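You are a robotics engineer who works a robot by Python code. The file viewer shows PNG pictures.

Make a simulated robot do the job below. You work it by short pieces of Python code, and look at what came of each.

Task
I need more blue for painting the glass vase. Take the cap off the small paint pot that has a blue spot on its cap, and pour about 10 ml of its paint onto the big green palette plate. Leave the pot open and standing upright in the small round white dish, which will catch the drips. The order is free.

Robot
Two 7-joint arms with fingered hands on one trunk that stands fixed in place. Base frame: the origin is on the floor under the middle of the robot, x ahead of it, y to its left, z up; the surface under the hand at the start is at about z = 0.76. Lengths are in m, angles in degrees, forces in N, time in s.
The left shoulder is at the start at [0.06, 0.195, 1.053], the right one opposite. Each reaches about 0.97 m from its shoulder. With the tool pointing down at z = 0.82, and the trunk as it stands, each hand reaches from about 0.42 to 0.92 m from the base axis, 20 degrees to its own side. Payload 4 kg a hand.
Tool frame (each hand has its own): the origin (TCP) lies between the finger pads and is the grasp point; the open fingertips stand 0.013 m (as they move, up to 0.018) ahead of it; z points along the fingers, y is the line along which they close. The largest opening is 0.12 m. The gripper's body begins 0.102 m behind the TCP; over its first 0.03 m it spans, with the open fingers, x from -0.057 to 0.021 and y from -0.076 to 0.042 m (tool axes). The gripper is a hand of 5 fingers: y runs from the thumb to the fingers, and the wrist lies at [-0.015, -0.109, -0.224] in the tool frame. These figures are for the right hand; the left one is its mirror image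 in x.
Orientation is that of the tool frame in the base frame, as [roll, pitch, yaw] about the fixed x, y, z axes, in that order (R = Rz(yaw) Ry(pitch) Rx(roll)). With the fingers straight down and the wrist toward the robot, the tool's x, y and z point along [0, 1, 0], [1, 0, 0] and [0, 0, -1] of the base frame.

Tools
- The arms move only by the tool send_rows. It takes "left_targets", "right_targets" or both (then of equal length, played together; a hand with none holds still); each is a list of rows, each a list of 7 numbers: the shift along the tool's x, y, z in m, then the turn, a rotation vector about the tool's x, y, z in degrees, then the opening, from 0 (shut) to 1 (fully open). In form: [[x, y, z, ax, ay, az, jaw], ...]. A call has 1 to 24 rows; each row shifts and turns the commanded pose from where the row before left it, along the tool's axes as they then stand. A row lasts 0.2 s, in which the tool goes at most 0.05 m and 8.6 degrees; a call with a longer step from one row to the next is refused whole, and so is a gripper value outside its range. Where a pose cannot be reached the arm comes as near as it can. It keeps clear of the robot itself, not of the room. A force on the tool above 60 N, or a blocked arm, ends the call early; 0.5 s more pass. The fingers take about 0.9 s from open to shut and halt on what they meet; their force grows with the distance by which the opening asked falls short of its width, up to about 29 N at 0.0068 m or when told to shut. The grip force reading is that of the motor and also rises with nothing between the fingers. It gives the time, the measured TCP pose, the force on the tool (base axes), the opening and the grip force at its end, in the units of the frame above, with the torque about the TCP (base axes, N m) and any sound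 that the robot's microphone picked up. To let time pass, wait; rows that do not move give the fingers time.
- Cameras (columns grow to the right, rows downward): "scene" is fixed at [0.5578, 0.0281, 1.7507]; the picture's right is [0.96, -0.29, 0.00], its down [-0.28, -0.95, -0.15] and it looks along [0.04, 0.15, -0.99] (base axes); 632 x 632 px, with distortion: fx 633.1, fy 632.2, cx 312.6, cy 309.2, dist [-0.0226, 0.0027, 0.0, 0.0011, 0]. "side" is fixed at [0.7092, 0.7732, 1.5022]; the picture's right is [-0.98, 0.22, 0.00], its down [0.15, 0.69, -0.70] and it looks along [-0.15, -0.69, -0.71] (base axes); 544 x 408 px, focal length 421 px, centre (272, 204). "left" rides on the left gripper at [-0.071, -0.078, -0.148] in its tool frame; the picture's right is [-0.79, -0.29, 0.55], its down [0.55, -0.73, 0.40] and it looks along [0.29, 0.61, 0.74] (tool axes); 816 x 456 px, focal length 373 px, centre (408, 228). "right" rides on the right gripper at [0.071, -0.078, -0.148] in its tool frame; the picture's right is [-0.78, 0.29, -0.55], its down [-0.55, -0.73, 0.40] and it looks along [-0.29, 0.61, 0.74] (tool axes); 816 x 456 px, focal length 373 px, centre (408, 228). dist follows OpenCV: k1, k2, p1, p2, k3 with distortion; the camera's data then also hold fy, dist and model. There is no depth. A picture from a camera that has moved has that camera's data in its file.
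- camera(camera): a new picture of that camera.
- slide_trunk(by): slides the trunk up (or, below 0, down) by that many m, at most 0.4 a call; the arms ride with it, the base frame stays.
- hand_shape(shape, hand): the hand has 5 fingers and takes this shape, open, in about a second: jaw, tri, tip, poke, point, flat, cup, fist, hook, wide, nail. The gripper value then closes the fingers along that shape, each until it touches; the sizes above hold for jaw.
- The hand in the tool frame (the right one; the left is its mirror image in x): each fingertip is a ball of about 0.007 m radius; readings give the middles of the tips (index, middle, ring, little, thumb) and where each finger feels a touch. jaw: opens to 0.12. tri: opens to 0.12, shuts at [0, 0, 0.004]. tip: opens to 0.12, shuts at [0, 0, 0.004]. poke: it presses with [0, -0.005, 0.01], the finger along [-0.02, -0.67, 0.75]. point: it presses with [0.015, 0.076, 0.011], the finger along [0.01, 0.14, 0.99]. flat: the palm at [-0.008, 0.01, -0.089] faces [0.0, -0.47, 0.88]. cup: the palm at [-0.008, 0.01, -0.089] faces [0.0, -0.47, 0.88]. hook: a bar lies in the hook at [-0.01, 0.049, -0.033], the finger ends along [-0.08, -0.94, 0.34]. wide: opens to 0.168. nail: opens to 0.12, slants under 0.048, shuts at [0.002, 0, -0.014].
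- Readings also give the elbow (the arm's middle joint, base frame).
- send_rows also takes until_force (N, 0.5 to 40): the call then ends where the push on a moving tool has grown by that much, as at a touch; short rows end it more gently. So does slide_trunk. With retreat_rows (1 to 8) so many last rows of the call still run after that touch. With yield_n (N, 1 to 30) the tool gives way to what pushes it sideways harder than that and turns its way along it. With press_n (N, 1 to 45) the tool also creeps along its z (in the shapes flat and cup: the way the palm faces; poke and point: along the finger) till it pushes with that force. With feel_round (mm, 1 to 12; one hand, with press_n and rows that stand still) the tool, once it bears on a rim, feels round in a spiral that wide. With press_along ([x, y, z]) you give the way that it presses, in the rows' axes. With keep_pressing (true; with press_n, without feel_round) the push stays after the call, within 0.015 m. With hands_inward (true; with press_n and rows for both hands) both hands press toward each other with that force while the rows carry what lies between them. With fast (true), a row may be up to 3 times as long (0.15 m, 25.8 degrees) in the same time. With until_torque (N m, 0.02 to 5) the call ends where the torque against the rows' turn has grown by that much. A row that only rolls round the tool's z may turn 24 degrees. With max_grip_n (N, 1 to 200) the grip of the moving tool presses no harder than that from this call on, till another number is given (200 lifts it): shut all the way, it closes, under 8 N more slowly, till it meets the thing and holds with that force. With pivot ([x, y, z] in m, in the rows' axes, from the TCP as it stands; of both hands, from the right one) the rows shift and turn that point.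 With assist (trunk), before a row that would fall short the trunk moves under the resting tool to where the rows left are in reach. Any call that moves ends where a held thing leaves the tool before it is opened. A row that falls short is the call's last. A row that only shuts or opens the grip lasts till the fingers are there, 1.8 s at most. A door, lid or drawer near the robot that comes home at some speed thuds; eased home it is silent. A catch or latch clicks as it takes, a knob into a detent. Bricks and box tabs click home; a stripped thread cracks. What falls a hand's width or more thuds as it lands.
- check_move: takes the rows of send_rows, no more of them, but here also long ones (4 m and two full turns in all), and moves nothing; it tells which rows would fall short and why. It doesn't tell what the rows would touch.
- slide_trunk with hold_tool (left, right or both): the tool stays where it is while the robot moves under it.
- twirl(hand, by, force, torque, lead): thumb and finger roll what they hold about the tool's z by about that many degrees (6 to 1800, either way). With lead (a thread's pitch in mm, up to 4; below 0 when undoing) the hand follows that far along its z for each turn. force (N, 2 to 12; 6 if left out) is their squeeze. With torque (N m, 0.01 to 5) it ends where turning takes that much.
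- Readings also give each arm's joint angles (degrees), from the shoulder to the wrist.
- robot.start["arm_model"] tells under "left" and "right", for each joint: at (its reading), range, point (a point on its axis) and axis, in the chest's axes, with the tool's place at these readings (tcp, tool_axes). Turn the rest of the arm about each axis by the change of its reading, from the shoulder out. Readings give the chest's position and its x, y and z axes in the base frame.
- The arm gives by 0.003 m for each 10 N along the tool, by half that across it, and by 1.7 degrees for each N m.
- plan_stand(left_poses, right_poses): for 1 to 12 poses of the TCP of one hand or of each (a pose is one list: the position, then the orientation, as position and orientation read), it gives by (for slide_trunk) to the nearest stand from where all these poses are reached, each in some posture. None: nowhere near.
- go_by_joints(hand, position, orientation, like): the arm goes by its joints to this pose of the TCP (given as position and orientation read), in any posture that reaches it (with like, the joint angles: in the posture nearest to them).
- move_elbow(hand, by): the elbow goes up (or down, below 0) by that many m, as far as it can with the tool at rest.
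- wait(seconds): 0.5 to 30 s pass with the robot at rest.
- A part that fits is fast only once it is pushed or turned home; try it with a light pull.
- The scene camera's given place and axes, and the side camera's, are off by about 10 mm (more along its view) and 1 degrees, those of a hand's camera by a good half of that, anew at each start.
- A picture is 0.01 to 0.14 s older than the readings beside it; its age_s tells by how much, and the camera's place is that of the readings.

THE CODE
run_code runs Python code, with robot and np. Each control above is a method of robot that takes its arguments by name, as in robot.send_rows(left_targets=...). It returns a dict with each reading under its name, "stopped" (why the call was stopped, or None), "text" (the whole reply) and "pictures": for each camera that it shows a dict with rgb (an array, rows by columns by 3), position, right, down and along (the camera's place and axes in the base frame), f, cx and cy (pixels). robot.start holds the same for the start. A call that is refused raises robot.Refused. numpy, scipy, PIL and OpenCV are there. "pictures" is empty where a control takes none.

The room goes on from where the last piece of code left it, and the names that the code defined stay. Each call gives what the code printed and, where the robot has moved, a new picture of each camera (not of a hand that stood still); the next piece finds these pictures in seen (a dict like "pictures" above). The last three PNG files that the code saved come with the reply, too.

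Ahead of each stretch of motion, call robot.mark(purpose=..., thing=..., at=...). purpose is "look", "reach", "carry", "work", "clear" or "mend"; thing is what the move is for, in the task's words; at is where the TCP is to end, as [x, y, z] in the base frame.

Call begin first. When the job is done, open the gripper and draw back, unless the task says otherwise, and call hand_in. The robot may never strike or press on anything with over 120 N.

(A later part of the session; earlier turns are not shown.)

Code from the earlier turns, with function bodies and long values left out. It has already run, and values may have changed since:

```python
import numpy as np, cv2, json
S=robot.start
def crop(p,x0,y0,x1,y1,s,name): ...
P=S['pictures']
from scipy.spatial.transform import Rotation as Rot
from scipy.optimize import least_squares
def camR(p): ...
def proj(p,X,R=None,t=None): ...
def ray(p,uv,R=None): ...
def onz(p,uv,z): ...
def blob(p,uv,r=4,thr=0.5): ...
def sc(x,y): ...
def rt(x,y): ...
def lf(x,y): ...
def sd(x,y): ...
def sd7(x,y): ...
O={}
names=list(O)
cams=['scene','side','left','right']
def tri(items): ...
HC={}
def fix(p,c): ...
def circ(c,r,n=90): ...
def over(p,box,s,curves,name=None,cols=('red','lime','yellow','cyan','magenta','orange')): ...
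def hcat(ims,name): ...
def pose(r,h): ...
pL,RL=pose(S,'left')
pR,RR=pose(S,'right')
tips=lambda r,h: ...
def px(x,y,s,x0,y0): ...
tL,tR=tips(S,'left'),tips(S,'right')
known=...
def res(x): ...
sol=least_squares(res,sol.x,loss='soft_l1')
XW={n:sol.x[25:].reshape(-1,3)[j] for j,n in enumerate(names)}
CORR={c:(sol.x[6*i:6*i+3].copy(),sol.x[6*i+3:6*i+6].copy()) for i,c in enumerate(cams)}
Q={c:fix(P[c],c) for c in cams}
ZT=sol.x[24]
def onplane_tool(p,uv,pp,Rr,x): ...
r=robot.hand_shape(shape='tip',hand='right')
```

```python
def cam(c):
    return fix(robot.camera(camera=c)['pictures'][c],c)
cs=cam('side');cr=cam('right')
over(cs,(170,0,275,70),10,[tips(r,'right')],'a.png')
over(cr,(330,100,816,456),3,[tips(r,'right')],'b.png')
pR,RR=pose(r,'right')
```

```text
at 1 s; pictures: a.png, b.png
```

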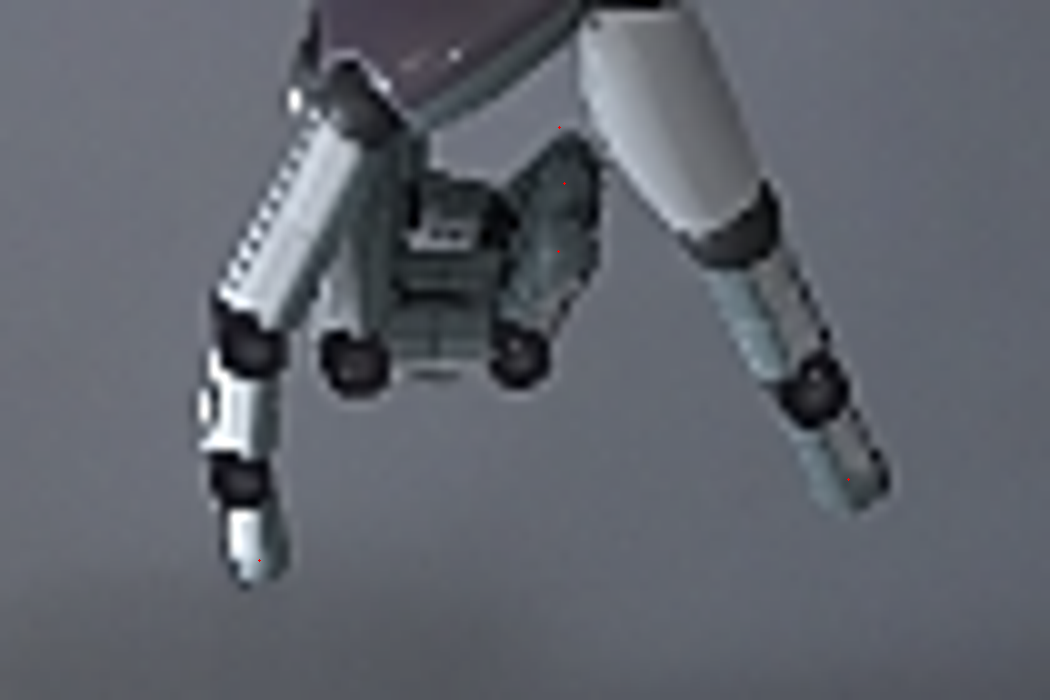

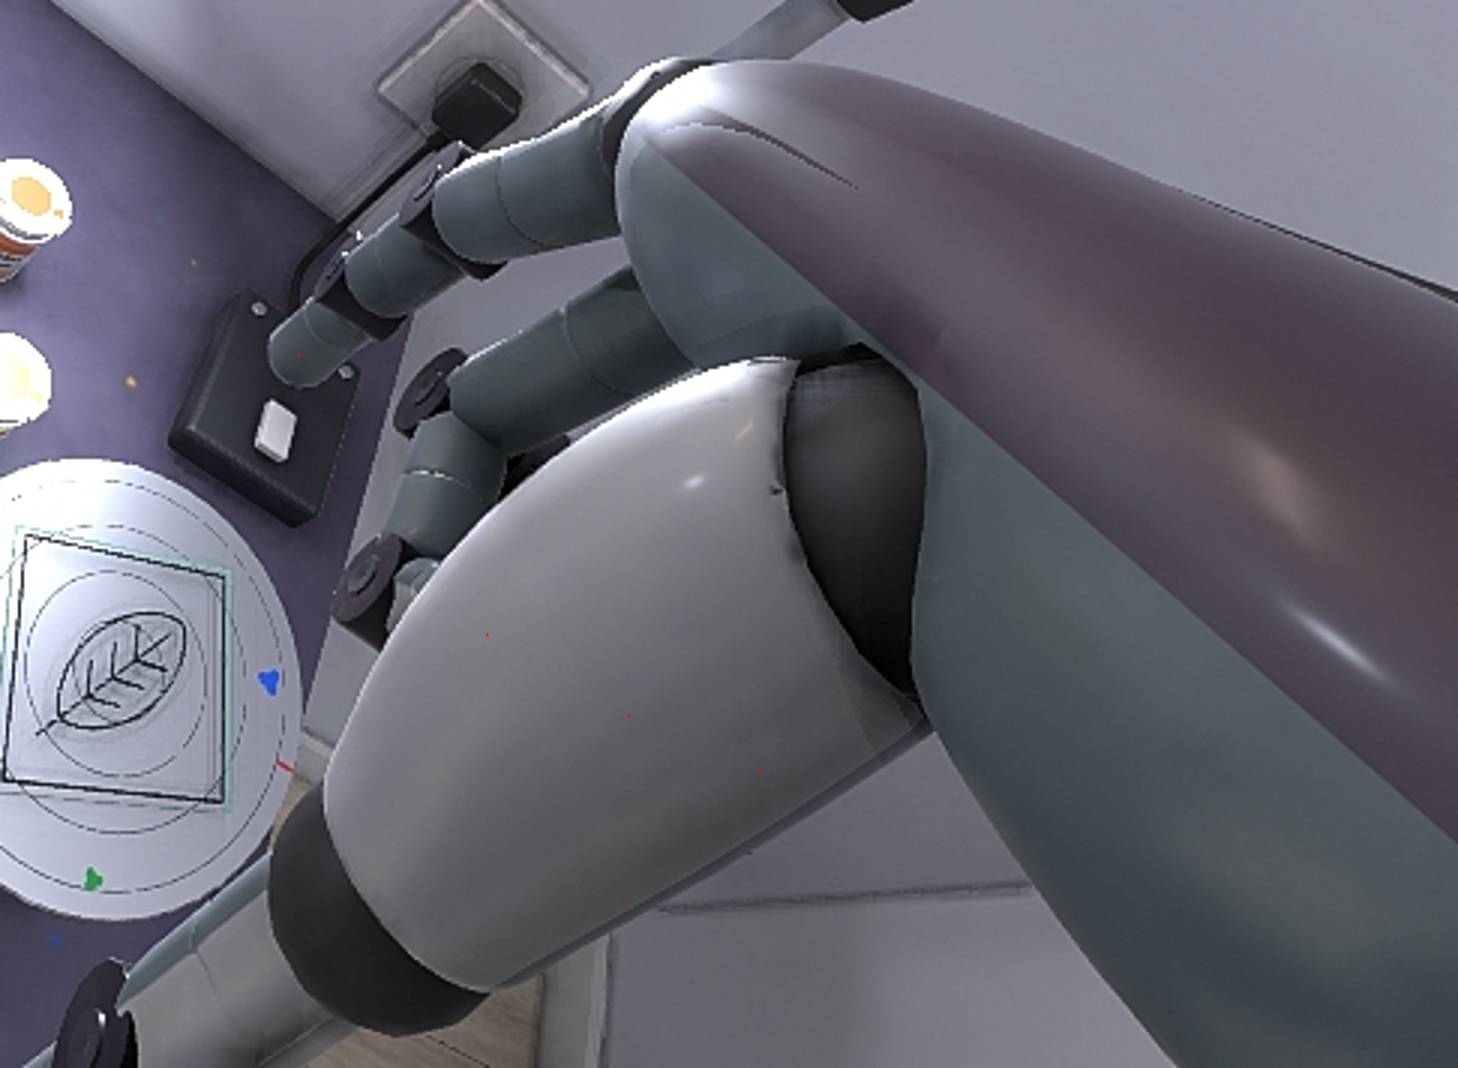

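```python
for n,uv,x in [('midPIP',(355,362),-0.009),('midDIP',(520,353),-0.009)]:
    print(n,np.round(onplane_tool(cs,px(*uv,10,170,0),pR,RR,x),4))
def Rt(az,p,h):
    az,p=np.radians([az,p])
    z=np.array([np.cos(az)*np.cos(p),np.sin(az)*np.cos(p),-np.sin(p)]);u=np.array([np.cos(az)*np.sin(p),np.sin(az)*np.sin(p),np.cos(p)])
    x=u if h=='right' else -u
    return np.stack([x,np.cross(z,x),z],1)
def eul(R): return list(np.round(Rot.from_matrix(R).as_euler('xyz',degrees=True),3))
def caps(h,p,R,gap):
    g=gap/2+0.007; t=(gap-0.04)/0.08
    L=[]
    def ch(pts,rs):
        for a,b,ra,rb in zip(pts[:-1],pts[1:],rs[:-1],rs[1:]):
            for s in np.linspace(0,1,10): L.append([*(np.array(a)*(1-s)+np.array(b)*s),ra*(1-s)+rb*s])
    ch([(0.011,0.034,-0.094),(0.006,0.047+0.017*t,-0.040-0.005*t),(0.002,0.037+0.031*t,-0.012-0.002*t),(0,g,0.005)],[.011,.0095,.0085,.007])
    ch([(0.004,-0.025,-0.108),(0.004,-0.029-0.006*t,-0.08),(0.003,-0.032-0.012*t,-0.054),(0.001,-0.031-0.028*t,-0.02),(0,-g,0.003)],[.013,.017,.010,.0085,.007])
    ch([(-0.009,0.04,-0.094),(-0.009,0.04,-0.035),(-0.009,0.005,-0.034),(-0.0085,-0.0066,-0.0527)],[.011,.0095,.0085,.007])
    ch([(-0.03,0.037,-0.094),(-0.027,0.035,-0.039),(-0.026,0.002,-0.041),(-0.0244,-0.011,-0.0606)],[.011,.0095,.0085,.007])
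    ch([(-0.045,0.029,-0.092),(-0.043,0.028,-0.048),(-0.041,0.0,-0.049),(-0.0387,-0.012,-0.067)],[.011,.0095,.0085,.007])
    for x in (0.006,-0.017,-0.04): ch([(x,0.025,-0.1),(x*0.6-0.006,-0.04,-0.14)],[.018,.022])
    ch([(-0.015,-0.055,-0.152),(-0.015,-0.109,-0.224)],[.042,.058])
    ch([(0.075,-0.083,-0.16),(0.02,-0.09,-0.19)],[.028,.015])
    L=np.array(L)
    if h=='left': L[:,0]*=-1
    L[:,:3]=L[:,:3]@R.T+p
    return L
def dd(A,B):
    D=np.linalg.norm(A[:,None,:3]-B[None,:,:3],axis=2)-A[:,None,3]-B[None,:,3]; i=np.unravel_index(D.argmin(),D.shape); return round(D.min()*1000,1),int(i[0]),int(i[1])
def dcyl(A,c,R,z1):
    dr=np.linalg.norm(A[:,:2]-c[:2],axis=1)-R; dz=A[:,2]-z1
    d=np.where((dr>0)&(dz>0),np.hypot(dr,dz),np.maximum(dr,dz))-A[:,3]; return round(d.min()*1000,1)
PINCH=np.array([0,0,0.004])
POT=XW['blue'].copy(); DISH=np.array([0.6305,-0.0425])
def ring(c,R,z,r): return np.c_[circ([c[0],c[1],z],R,120),np.full(120,r)]
for pl in (35,40,45):
  for hz in (0.029,0.032):
    RLg=Rt(-88,pl,'left'); pLg=np.array([POT[0],POT[1],ZT+hz])-RLg@PINCH
    A=caps('left',pLg,RLg,0.038)
    Ad=caps('left',np.array([*DISH,ZT+hz+0.004])-RLg@PINCH,RLg,0.038); Ad2=caps('left',np.array([*DISH,ZT+hz+0.004])-RLg@PINCH,RLg,0.05)
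    out=[pl,hz,'dish',dd(Ad,ring(DISH,0.041,ZT+0.029,0.0015))[:2],dd(Ad2,ring(DISH,0.041,ZT+0.029,0.0015))[:2],'collar',dd(A[70:],ring(POT,0.0205,ZT+0.047,0.001))[0],dd(A[:70],ring(POT,0.0205,ZT+0.047,0.001))[0]]
    for pr in (55,62,70):
        RRg=Rt(88,pr,'right'); pRg=np.array([POT[0],POT[1],ZT+0.053])-RRg@PINCH
        B=caps('right',pRg,RRg,0.042)
        out+=[pr,dd(A,B),dcyl(B,XW['pink'],0.022,ZT+0.055)]
    print(*out)
```

```text
midPIP [-0.009   0.0399 -0.0329]
midDIP [-0.009   0.0037 -0.0312]
35 0.029 dish (np.float64(3.7), 118) (np.float64(0.4), 27) collar 7.0 4.8 55 (np.float64(3.9), 63, 69) 6.4 62 (np.float64(3.9), 63, 69) 14.2 70 (np.float64(3.9), 63, 69) 21.1
35 0.032 dish (np.float64(5.7), 118) (np.float64(2.4), 28) collar 6.6 3.1 55 (np.float64(1.7), 63, 69) 6.4 62 (np.float64(1.6), 63, 69) 14.2 70 (np.float64(1.6), 63, 69) 21.1
40 0.029 dish (np.float64(4.2), 24) (np.float64(0.5), 27) collar 5.3 3.9 55 (np.float64(2.3), 62, 69) 6.4 62 (np.float64(2.3), 62, 69) 14.2 70 (np.float64(2.3), 62, 69) 21.1
40 0.032 dish (np.float64(6.5), 25) (np.float64(2.5), 28) collar 5.5 2.4 55 (np.float64(0.2), 63, 69) 6.4 62 (np.float64(0.2), 63, 69) 14.2 70 (np.float64(0.2), 63, 69) 21.1
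45 0.029 dish (np.float64(4.6), 25) (np.float64(0.6), 27) collar 3.9 3.0 55 (np.float64(0.7), 62, 69) 6.4 62 (np.float64(0.7), 62, 69) 14.2 70 (np.float64(-0.9), 200, 200) 21.1
45 0.032 dish (np.float64(6.7), 26) (np.float64(2.5), 29) collar 4.7 1.7 55 (np.float64(-1.2), 62, 69) 6.4 62 (np.float64(-1.2), 62, 69) 14.2 70 (np.float64(-2.7), 200, 200) 21.1
at 1 s; pictures: none, as the robot has not moved
```

```python
from scipy.spatial.transform import Slerp
def rel(p0,R0,p1,R1,j):
    return [*(R0.T@(p1-p0)),*Rot.from_matrix(R0.T@R1).as_rotvec(degrees=True),j]
def torows(start,poses):
    rows=[];p,R=start
    for p1,R1,j in poses:
        rows.append([float(v) for v in rel(p,R,p1,R1,j)]);p,R=p1,R1
    return rows
def P_(c,R): return np.array(c,float)-R@PINCH
PL=36
RLg=Rt(-85,PL,'left');RRg=Rt(85,62,'right')
gL=P_([POT[0],POT[1],ZT+0.030],RLg); gR=P_([POT[0],POT[1],ZT+0.053],RRg)
L0=pose(r,'left');R0=pose(r,'right')
c=robot.check_move(left_targets=torows(L0,[(gL-0.06*RLg[:,2],RLg,.6),(gL,RLg,.6)]),right_targets=torows(R0,[(gR-0.08*RRg[:,2],RRg,.6),(gR,RRg,.6)]));print(c['text'])
for az in (-85,-60,-40):
    ps=[(gL,RLg,.6),(gL+[0,0,0.06],RLg,.6),(np.array([0.64,0.36,0.83]),Rt(az,PL,'left'),.6),(np.array([0.64,0.36,0.82]),Rt(az,PL+60,'left'),.6),(np.array([0.64,0.36,0.83]),Rt(az,PL,'left'),.6),(np.array([*DISH,0.85]),Rt(az,PL,'left'),.6),(np.array([*DISH,0.797]),Rt(az,PL,'left'),.6)]
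    print(az,robot.check_move(left_targets=torows(L0,ps))['text'])
```

```text
every row is in reach
left fingertips at the last pose, as now bent (base frame): [[0.885, 0.058, 0.797], [0.884, 0.068, 0.783], [0.884, 0.082, 0.772], [0.883, 0.106, 0.771], [0.751, 0.052, 0.793]]
right fingertips at the last pose, as now bent (base frame): [[0.886, 0.049, 0.818], [0.809, 0.021, 0.866], [0.804, 0.004, 0.863], [0.801, -0.013, 0.863], [0.752, 0.059, 0.821]]
-85 every row is in reach
left fingertips at the last pose, as now bent (base frame): [[0.697, -0.042, 0.798], [0.696, -0.032, 0.784], [0.696, -0.018, 0.774], [0.695, 0.005, 0.772], [0.563, -0.048, 0.795]]
-60 every row is in reach
left fingertips at the last pose, as now bent (base frame): [[0.691, -0.014, 0.798], [0.686, -0.005, 0.785], [0.68, 0.008, 0.774], [0.669, 0.029, 0.772], [0.572, -0.075, 0.795]]
-40 every row is in reach
left fingertips at the last pose, as now bent (base frame): [[0.678, 0.006, 0.798], [0.671, 0.012, 0.785], [0.661, 0.022, 0.774], [0.643, 0.038, 0.772], [0.588, -0.093, 0.795]]
at 1 s; pictures: scene, side
```

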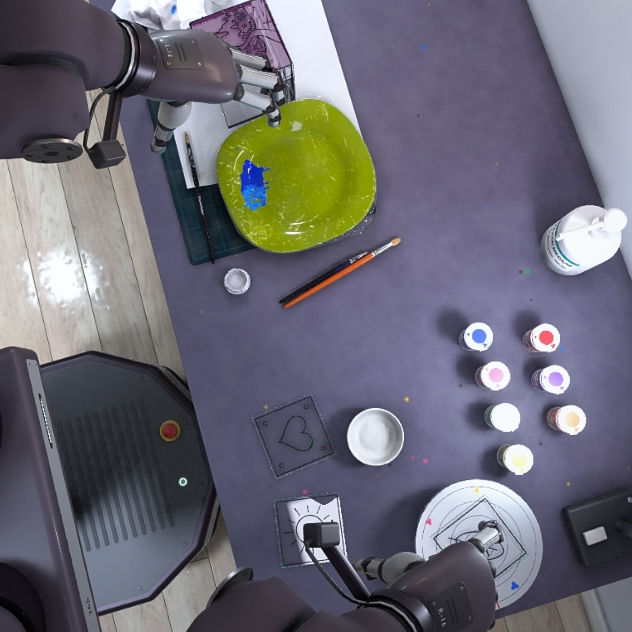

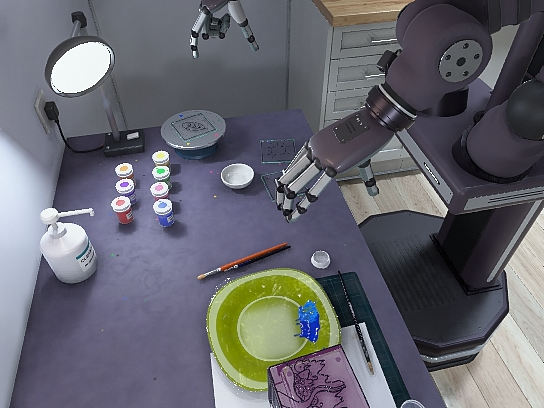

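```python
def smooth(n):
    # flowing profile: ramps at both ends
    w=np.ones(n); 
    if n>=5: w[0]=w[-1]=0.45; w[1]=w[-2]=0.85
    elif n>=3: w[0]=w[-1]=0.6
    return np.cumsum(w)/w.sum()
def bez(p0,R0,j0,ctrl,p1,R1,j1,n):
    pts=[np.array(p0)]+[np.array(c) for c in ctrl]+[np.array(p1)]
    def B(t):
        q=pts
        while len(q)>1:q=[a*(1-t)+b*t for a,b in zip(q[:-1],q[1:])]
        return q[0]
    ts=np.linspace(0,1,200);c=np.array([B(t) for t in ts]);s=np.r_[0,np.cumsum(np.linalg.norm(np.diff(c,axis=0),axis=1))]
    s=s/s[-1] if s[-1]>1e-9 else ts
    sl=Slerp([0,1],Rot.from_matrix([R0,R1]))
    return [(B(np.interp(u,s,ts)),sl(min(u,1)).as_matrix(),j0+(j1-j0)*min(u,1)) for u in smooth(n)]
CMD={}
def go(left=None,right=None,**k):
    a={}
    if left: a['left_targets']=torows(CMD['left'][:2],left)
    if right: a['right_targets']=torows(CMD['right'][:2],right)
    global r
    r=robot.send_rows(**a,**k)
    for h,ps in (('left',left),('right',right)):
        if ps:
            p,R=pose(r,h)
            if r['stopped']: CMD[h]=(p,R,ps[-1][2])
            else: CMD[h]=ps[-1]
            print(h,'err mm',np.round((p-ps[-1][0])*1000,1),'deg',np.round(Rot.from_matrix(R@ps[-1][1].T).as_rotvec(degrees=True),2))
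    return r
def brief(r):
    print('\n'.join(l for l in r['text'].split('\n') if not any(l.startswith(s) for s in ('chest','trunk')) ), 'stopped:',r['stopped'])
preL=gL-0.06*RLg[:,2]; preR=gR-0.07*RRg[:,2]
robot.mark(purpose='reach',thing='small paint pot with the blue spot',at=list(map(float,gL)))
pathL=bez(*L0,1,[preL-0.12*RLg[:,2]+[-0.03,0,0.02]],preL,RLg,0.55,12)
pathR=bez(*R0,1,[preR-0.08*RRg[:,2]+[-0.07,0,0]],preR,RRg,0.48,12)
LAMP=np.array([[0.935,-0.12,1.095,0.095]]);PUMP=np.array([[0.935+0.02*i,0.148,0.92,0.012] for i in range(5)]+[[1.0,0.15,0.80+0.02*i,0.05] for i in range(4)])
for a,b in zip(pathL,pathR):
    A=caps('left',a[0],a[1],a[2]*.12);B=caps('right',b[0],b[1],b[2]*.12)
    print(np.round(a[0],3),np.round(b[0],3),dd(A,B)[0],dd(B,LAMP)[0],dd(A,PUMP)[0],dcyl(A,np.array([0.6,0.58]),0.1,0.92))
rl,rr=np.array(torows(L0,pathL)),np.array(torows(R0,pathR))
for x in (rl,rr): print(np.linalg.norm(x[:,:3],axis=1).max(),np.linalg.norm(x[:,3:6],axis=1).max())
```

```text
[0.552 0.345 1.059] [ 0.632 -0.133  1.067] 291.1 133.2 378.0 183.5
[0.578 0.328 1.042] [ 0.646 -0.118  1.052] 274.6 121.3 344.5 185.2
[0.609 0.307 1.022] [ 0.663 -0.101  1.034] 256.0 107.5 305.3 177.3
[0.639 0.286 1.002] [ 0.681 -0.085  1.016] 238.1 95.9 266.5 176.2
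[0.668 0.264 0.981] [ 0.698 -0.068  0.998] 220.9 87.5 228.5 182.1
[0.696 0.242 0.959] [ 0.716 -0.052  0.98 ] 204.1 80.0 191.6 189.8
[0.723 0.219 0.937] [ 0.734 -0.037  0.962] 187.9 69.7 156.8 178.2
[0.749 0.195 0.914] [ 0.752 -0.022  0.944] 172.0 63.3 123.9 160.6
[0.773 0.169 0.89 ] [ 0.771 -0.008  0.925] 156.6 61.5 96.6 146.2
[0.794 0.143 0.865] [0.79  0.005 0.906] 120.4 63.1 74.5 141.1
[0.808 0.119 0.842] [0.807 0.015 0.89 ] 90.7 67.1 68.3 145.6
[0.814 0.106 0.83 ] [0.816 0.02  0.881] 76.9 70.5 70.6 151.4
0.042061413908731485 5.096136386678997
0.029908567930122174 2.701452071468429
at 1 s; pictures: none, as the robot has not moved
```

```python
r=robot.hand_shape(shape='tip',hand='left')
CMD['left']=(*pose(r,'left'),1);CMD['right']=(*pose(r,'right'),1)
go(pathL,pathR);brief(r)
```

```text
left err mm [-0.9  1.3  0.8] deg [ 0.2  -0.04  0.08]
right err mm [ 1.8 -1.   2. ] deg [ 0.2  -0.02  0.2 ]
time: 5.8
left_position: [0.8133, 0.1074, 0.8309]
left_orientation: [179.9, 53.8, 95.0]
left_contact_force: [1.1, 0.6, 0.4]
left_wrist_torque: [-0.02, -0.01, 0.01]
left_finger_gap: 0.0641
left_gripper_force: 0.0
left_shape: tip
left_fingertips: [[0.0006, 0.0406, 0.0056], [0.0075, -0.0072, -0.0562], [0.024, -0.0098, -0.0661], [0.0368, -0.011, -0.0736], [-0.0003, -0.0404, 0.0045]]
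left_joint angles: [23.5, 65.3, 34.4, 62.3, 12.4, 20.3, -12.6]
left_elbow: [0.3759, 0.3414, 1.1255]
right_position: [0.8175, 0.0189, 0.8828]
right_orientation: [180.0, -28.2, 85.2]
right_contact_force: [-0.9, 0.5, 0.3]
right_wrist_torque: [0.03, 0.0, 0.03]
right_finger_gap: 0.057
right_gripper_force: 0.0
right_shape: tip
right_fingertips: [[0.0003, 0.0361, 0.0052], [-0.0096, -0.007, -0.0557], [-0.0248, -0.0104, -0.0662], [-0.0371, -0.0114, -0.0741], [-0.0002, -0.0369, 0.0045]]
right_joint angles: [-12.7, 58.4, 3.0, 70.1, -31.4, 14.1, 48.5]
right_elbow: [0.3704, -0.1789, 1.2209]
left joints allow a turn about the tool's z of: [50.0, -80.0]
right joints allow a turn about the tool's z of: [60.0, -70.0] stopped: None
at 6 s; pictures: scene, right, left, side
```

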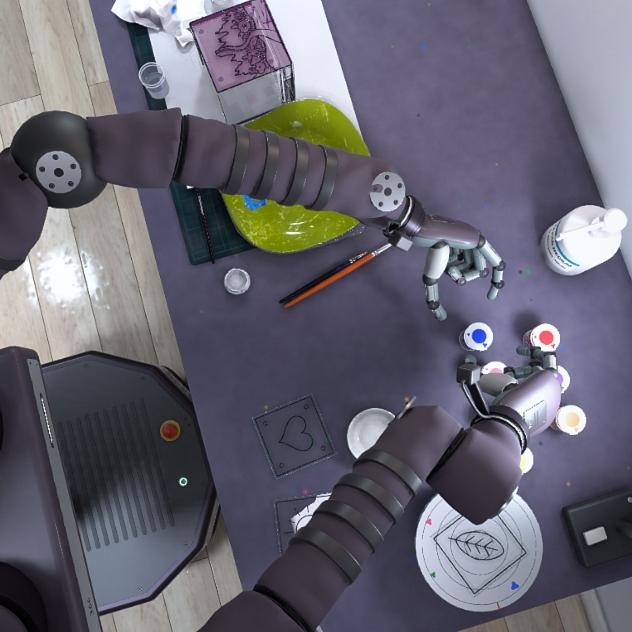

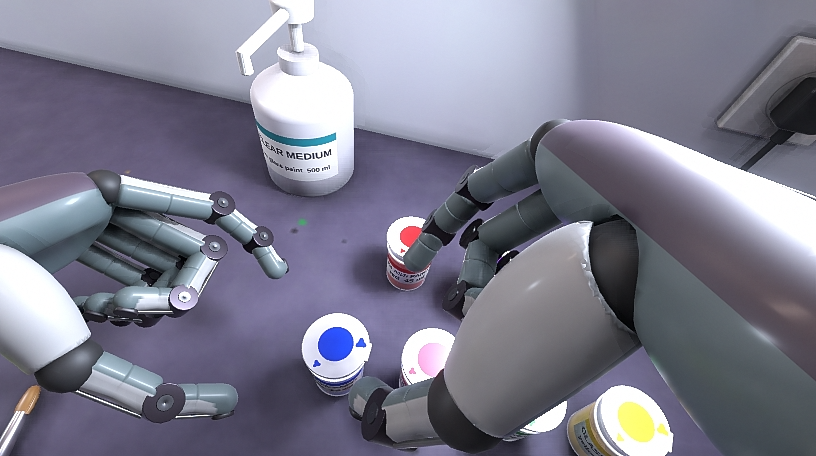

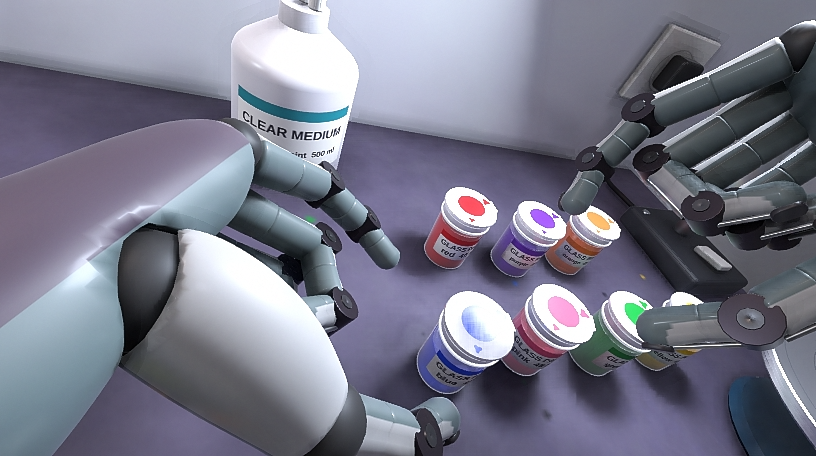

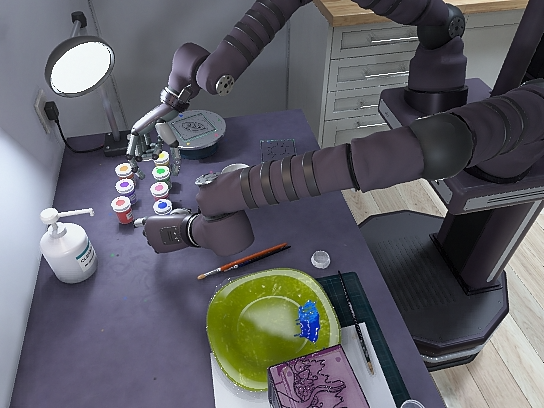

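```python
def getall():
    return {c:fix(seen[c],c) for c in seen}
raw2=dict(seen); r2=r
V=getall()
c=POT[:2]
cv=[circ([*c,ZT+0.0548],0.0205),circ([*c,ZT+0.047],0.0215),circ([*c,ZT],0.0175),tips(r,'left'),tips(r,'right')]
over(V['left'],(360,230,530,456),6,cv,'a.png')
over(V['right'],(190,230,440,430),6,cv,'b.png')
crop(V['left'],410,280,530,400,10,'c.png')
```

```text
at 6 s; pictures: a.png, b.png, c.png
```

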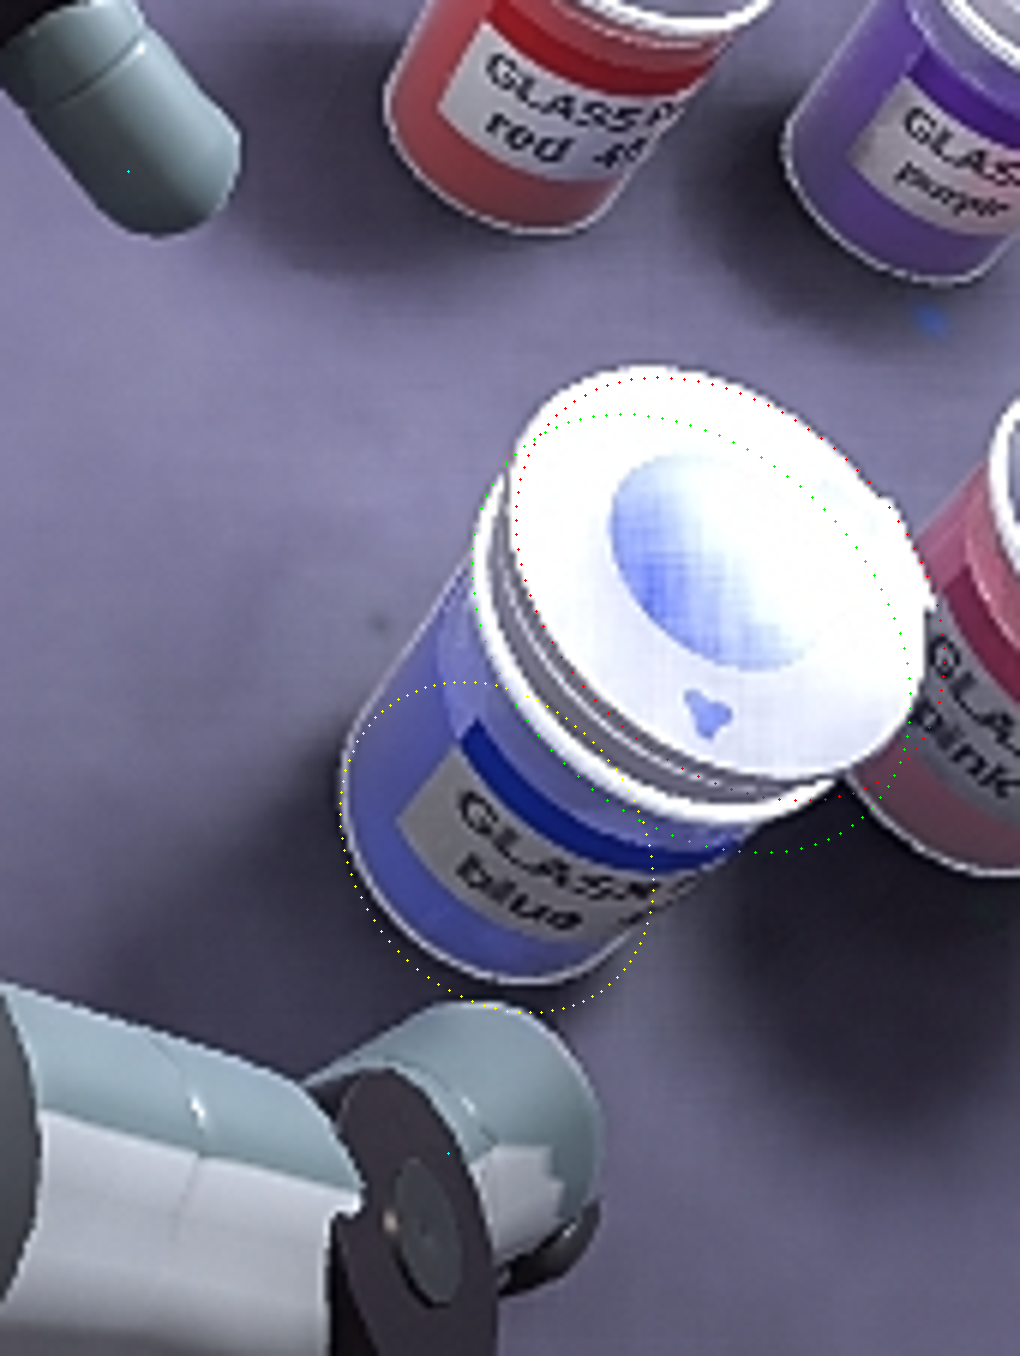

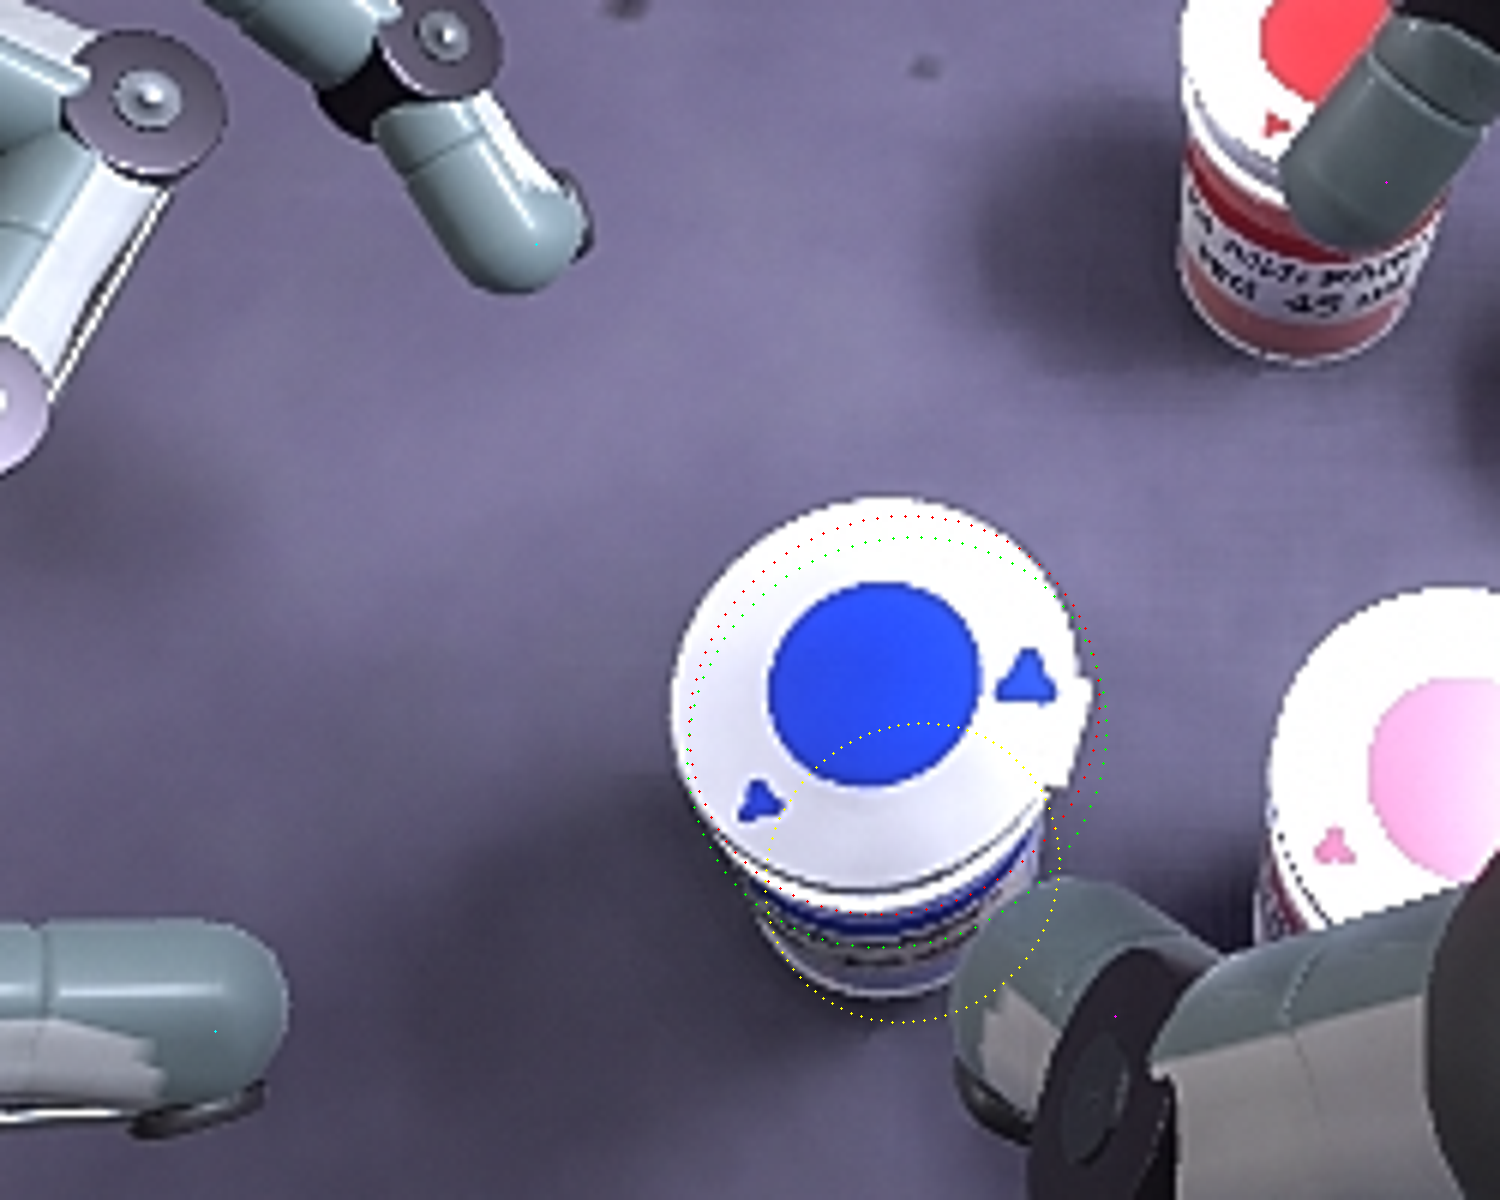

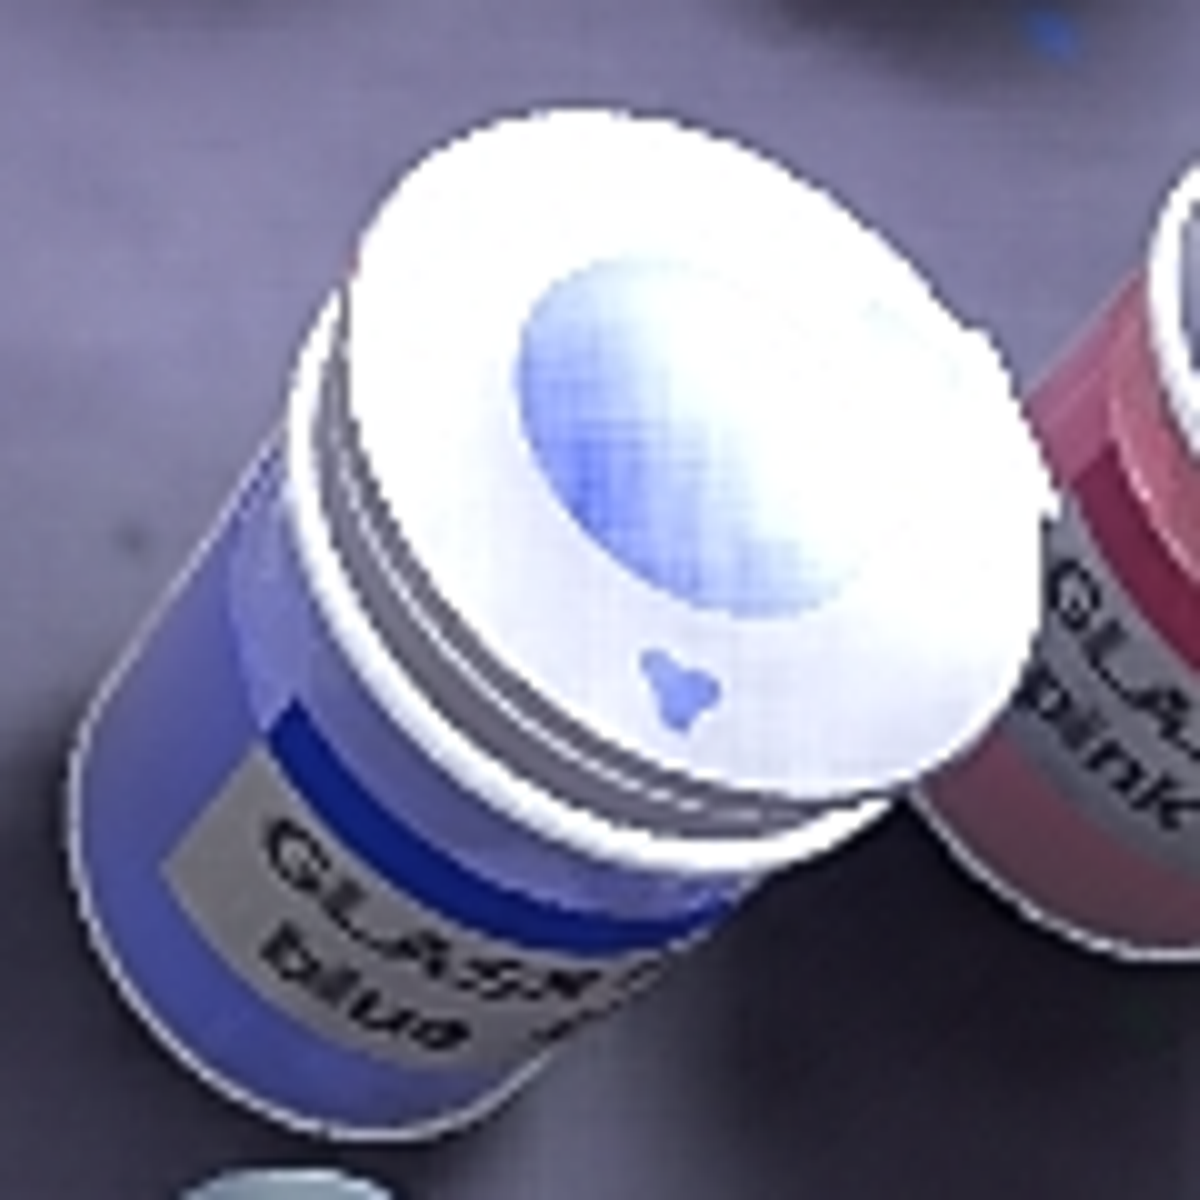

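```python
over(V['left'],(420,170,720,380),5,[tips(r,'right')],'a.png')
over(V['right'],(280,200,680,456),4,[tips(r,'right')],'b.png')
hcat([over(V['scene'],(415,250,575,400),6,[tips(r,'left'),tips(r,'right')]),over(V['side'],(110,130,210,240),8,[tips(r,'left'),tips(r,'right')])],'c.png')
for n in names:
    print(n,[ (c,np.round(proj(V[c],XW[n])[0],1)) for c in ('left','right')])
```

```text
T_yel [('left', array([626.4, 612.5])), ('right', array([378.6, 641.1]))]
T_grn [('left', array([309.2, 220.7])), ('right', array([305. , 223.6]))]
T_blu [('left', array([104. , 244.6])), ('right', array([165.4, 218.8]))]
T_pk [('left', array([747.4, 560. ])), ('right', array([564.2, 698.4]))]
T_y2 [('left', array([645.2, 278. ])), ('right', array([666.5, 361. ]))]
T_dk [('left', array([549.3, 418.5])), ('right', array([417.7, 454. ]))]
T_dk2 [('left', array([-658.4,  353.9])), ('right', array([-78.1, 218.5]))]
T_y3 [('left', array([ -5.4, 188. ])), ('right', array([129.8, 173.1]))]
T_b2 [('left', array([455.6, 221.8])), ('right', array([442.5, 246.9]))]
blue [('left', array([482.1, 325.8])), ('right', array([339.6, 347.4]))]
red [('left', array([472.6, 206.5])), ('right', array([417.3, 239. ]))]
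pink [('left', array([565.4, 313.7])), ('right', array([439. , 363.2]))]
purp [('left', array([544.7, 219.2])), ('right', array([495.8, 265.5]))]
oran [('left', array([600.9, 221.4])), ('right', array([577.8, 281.3]))]
ttp [('left', array([1008.6,  588.2])), ('right', array([889.8, 990.1]))]
ttb [('left', array([911.3, 381.7])), ('right', array([1044.4,  674. ]))]
brush [('left', array([  1.3, 603.4])), ('right', array([ 31.2, 401.7]))]
brushend [('left', array([-739.3, 7663.2])), ('right', array([-349.1, 1132.6]))]
at 6 s; pictures: a.png, b.png, c.png
```

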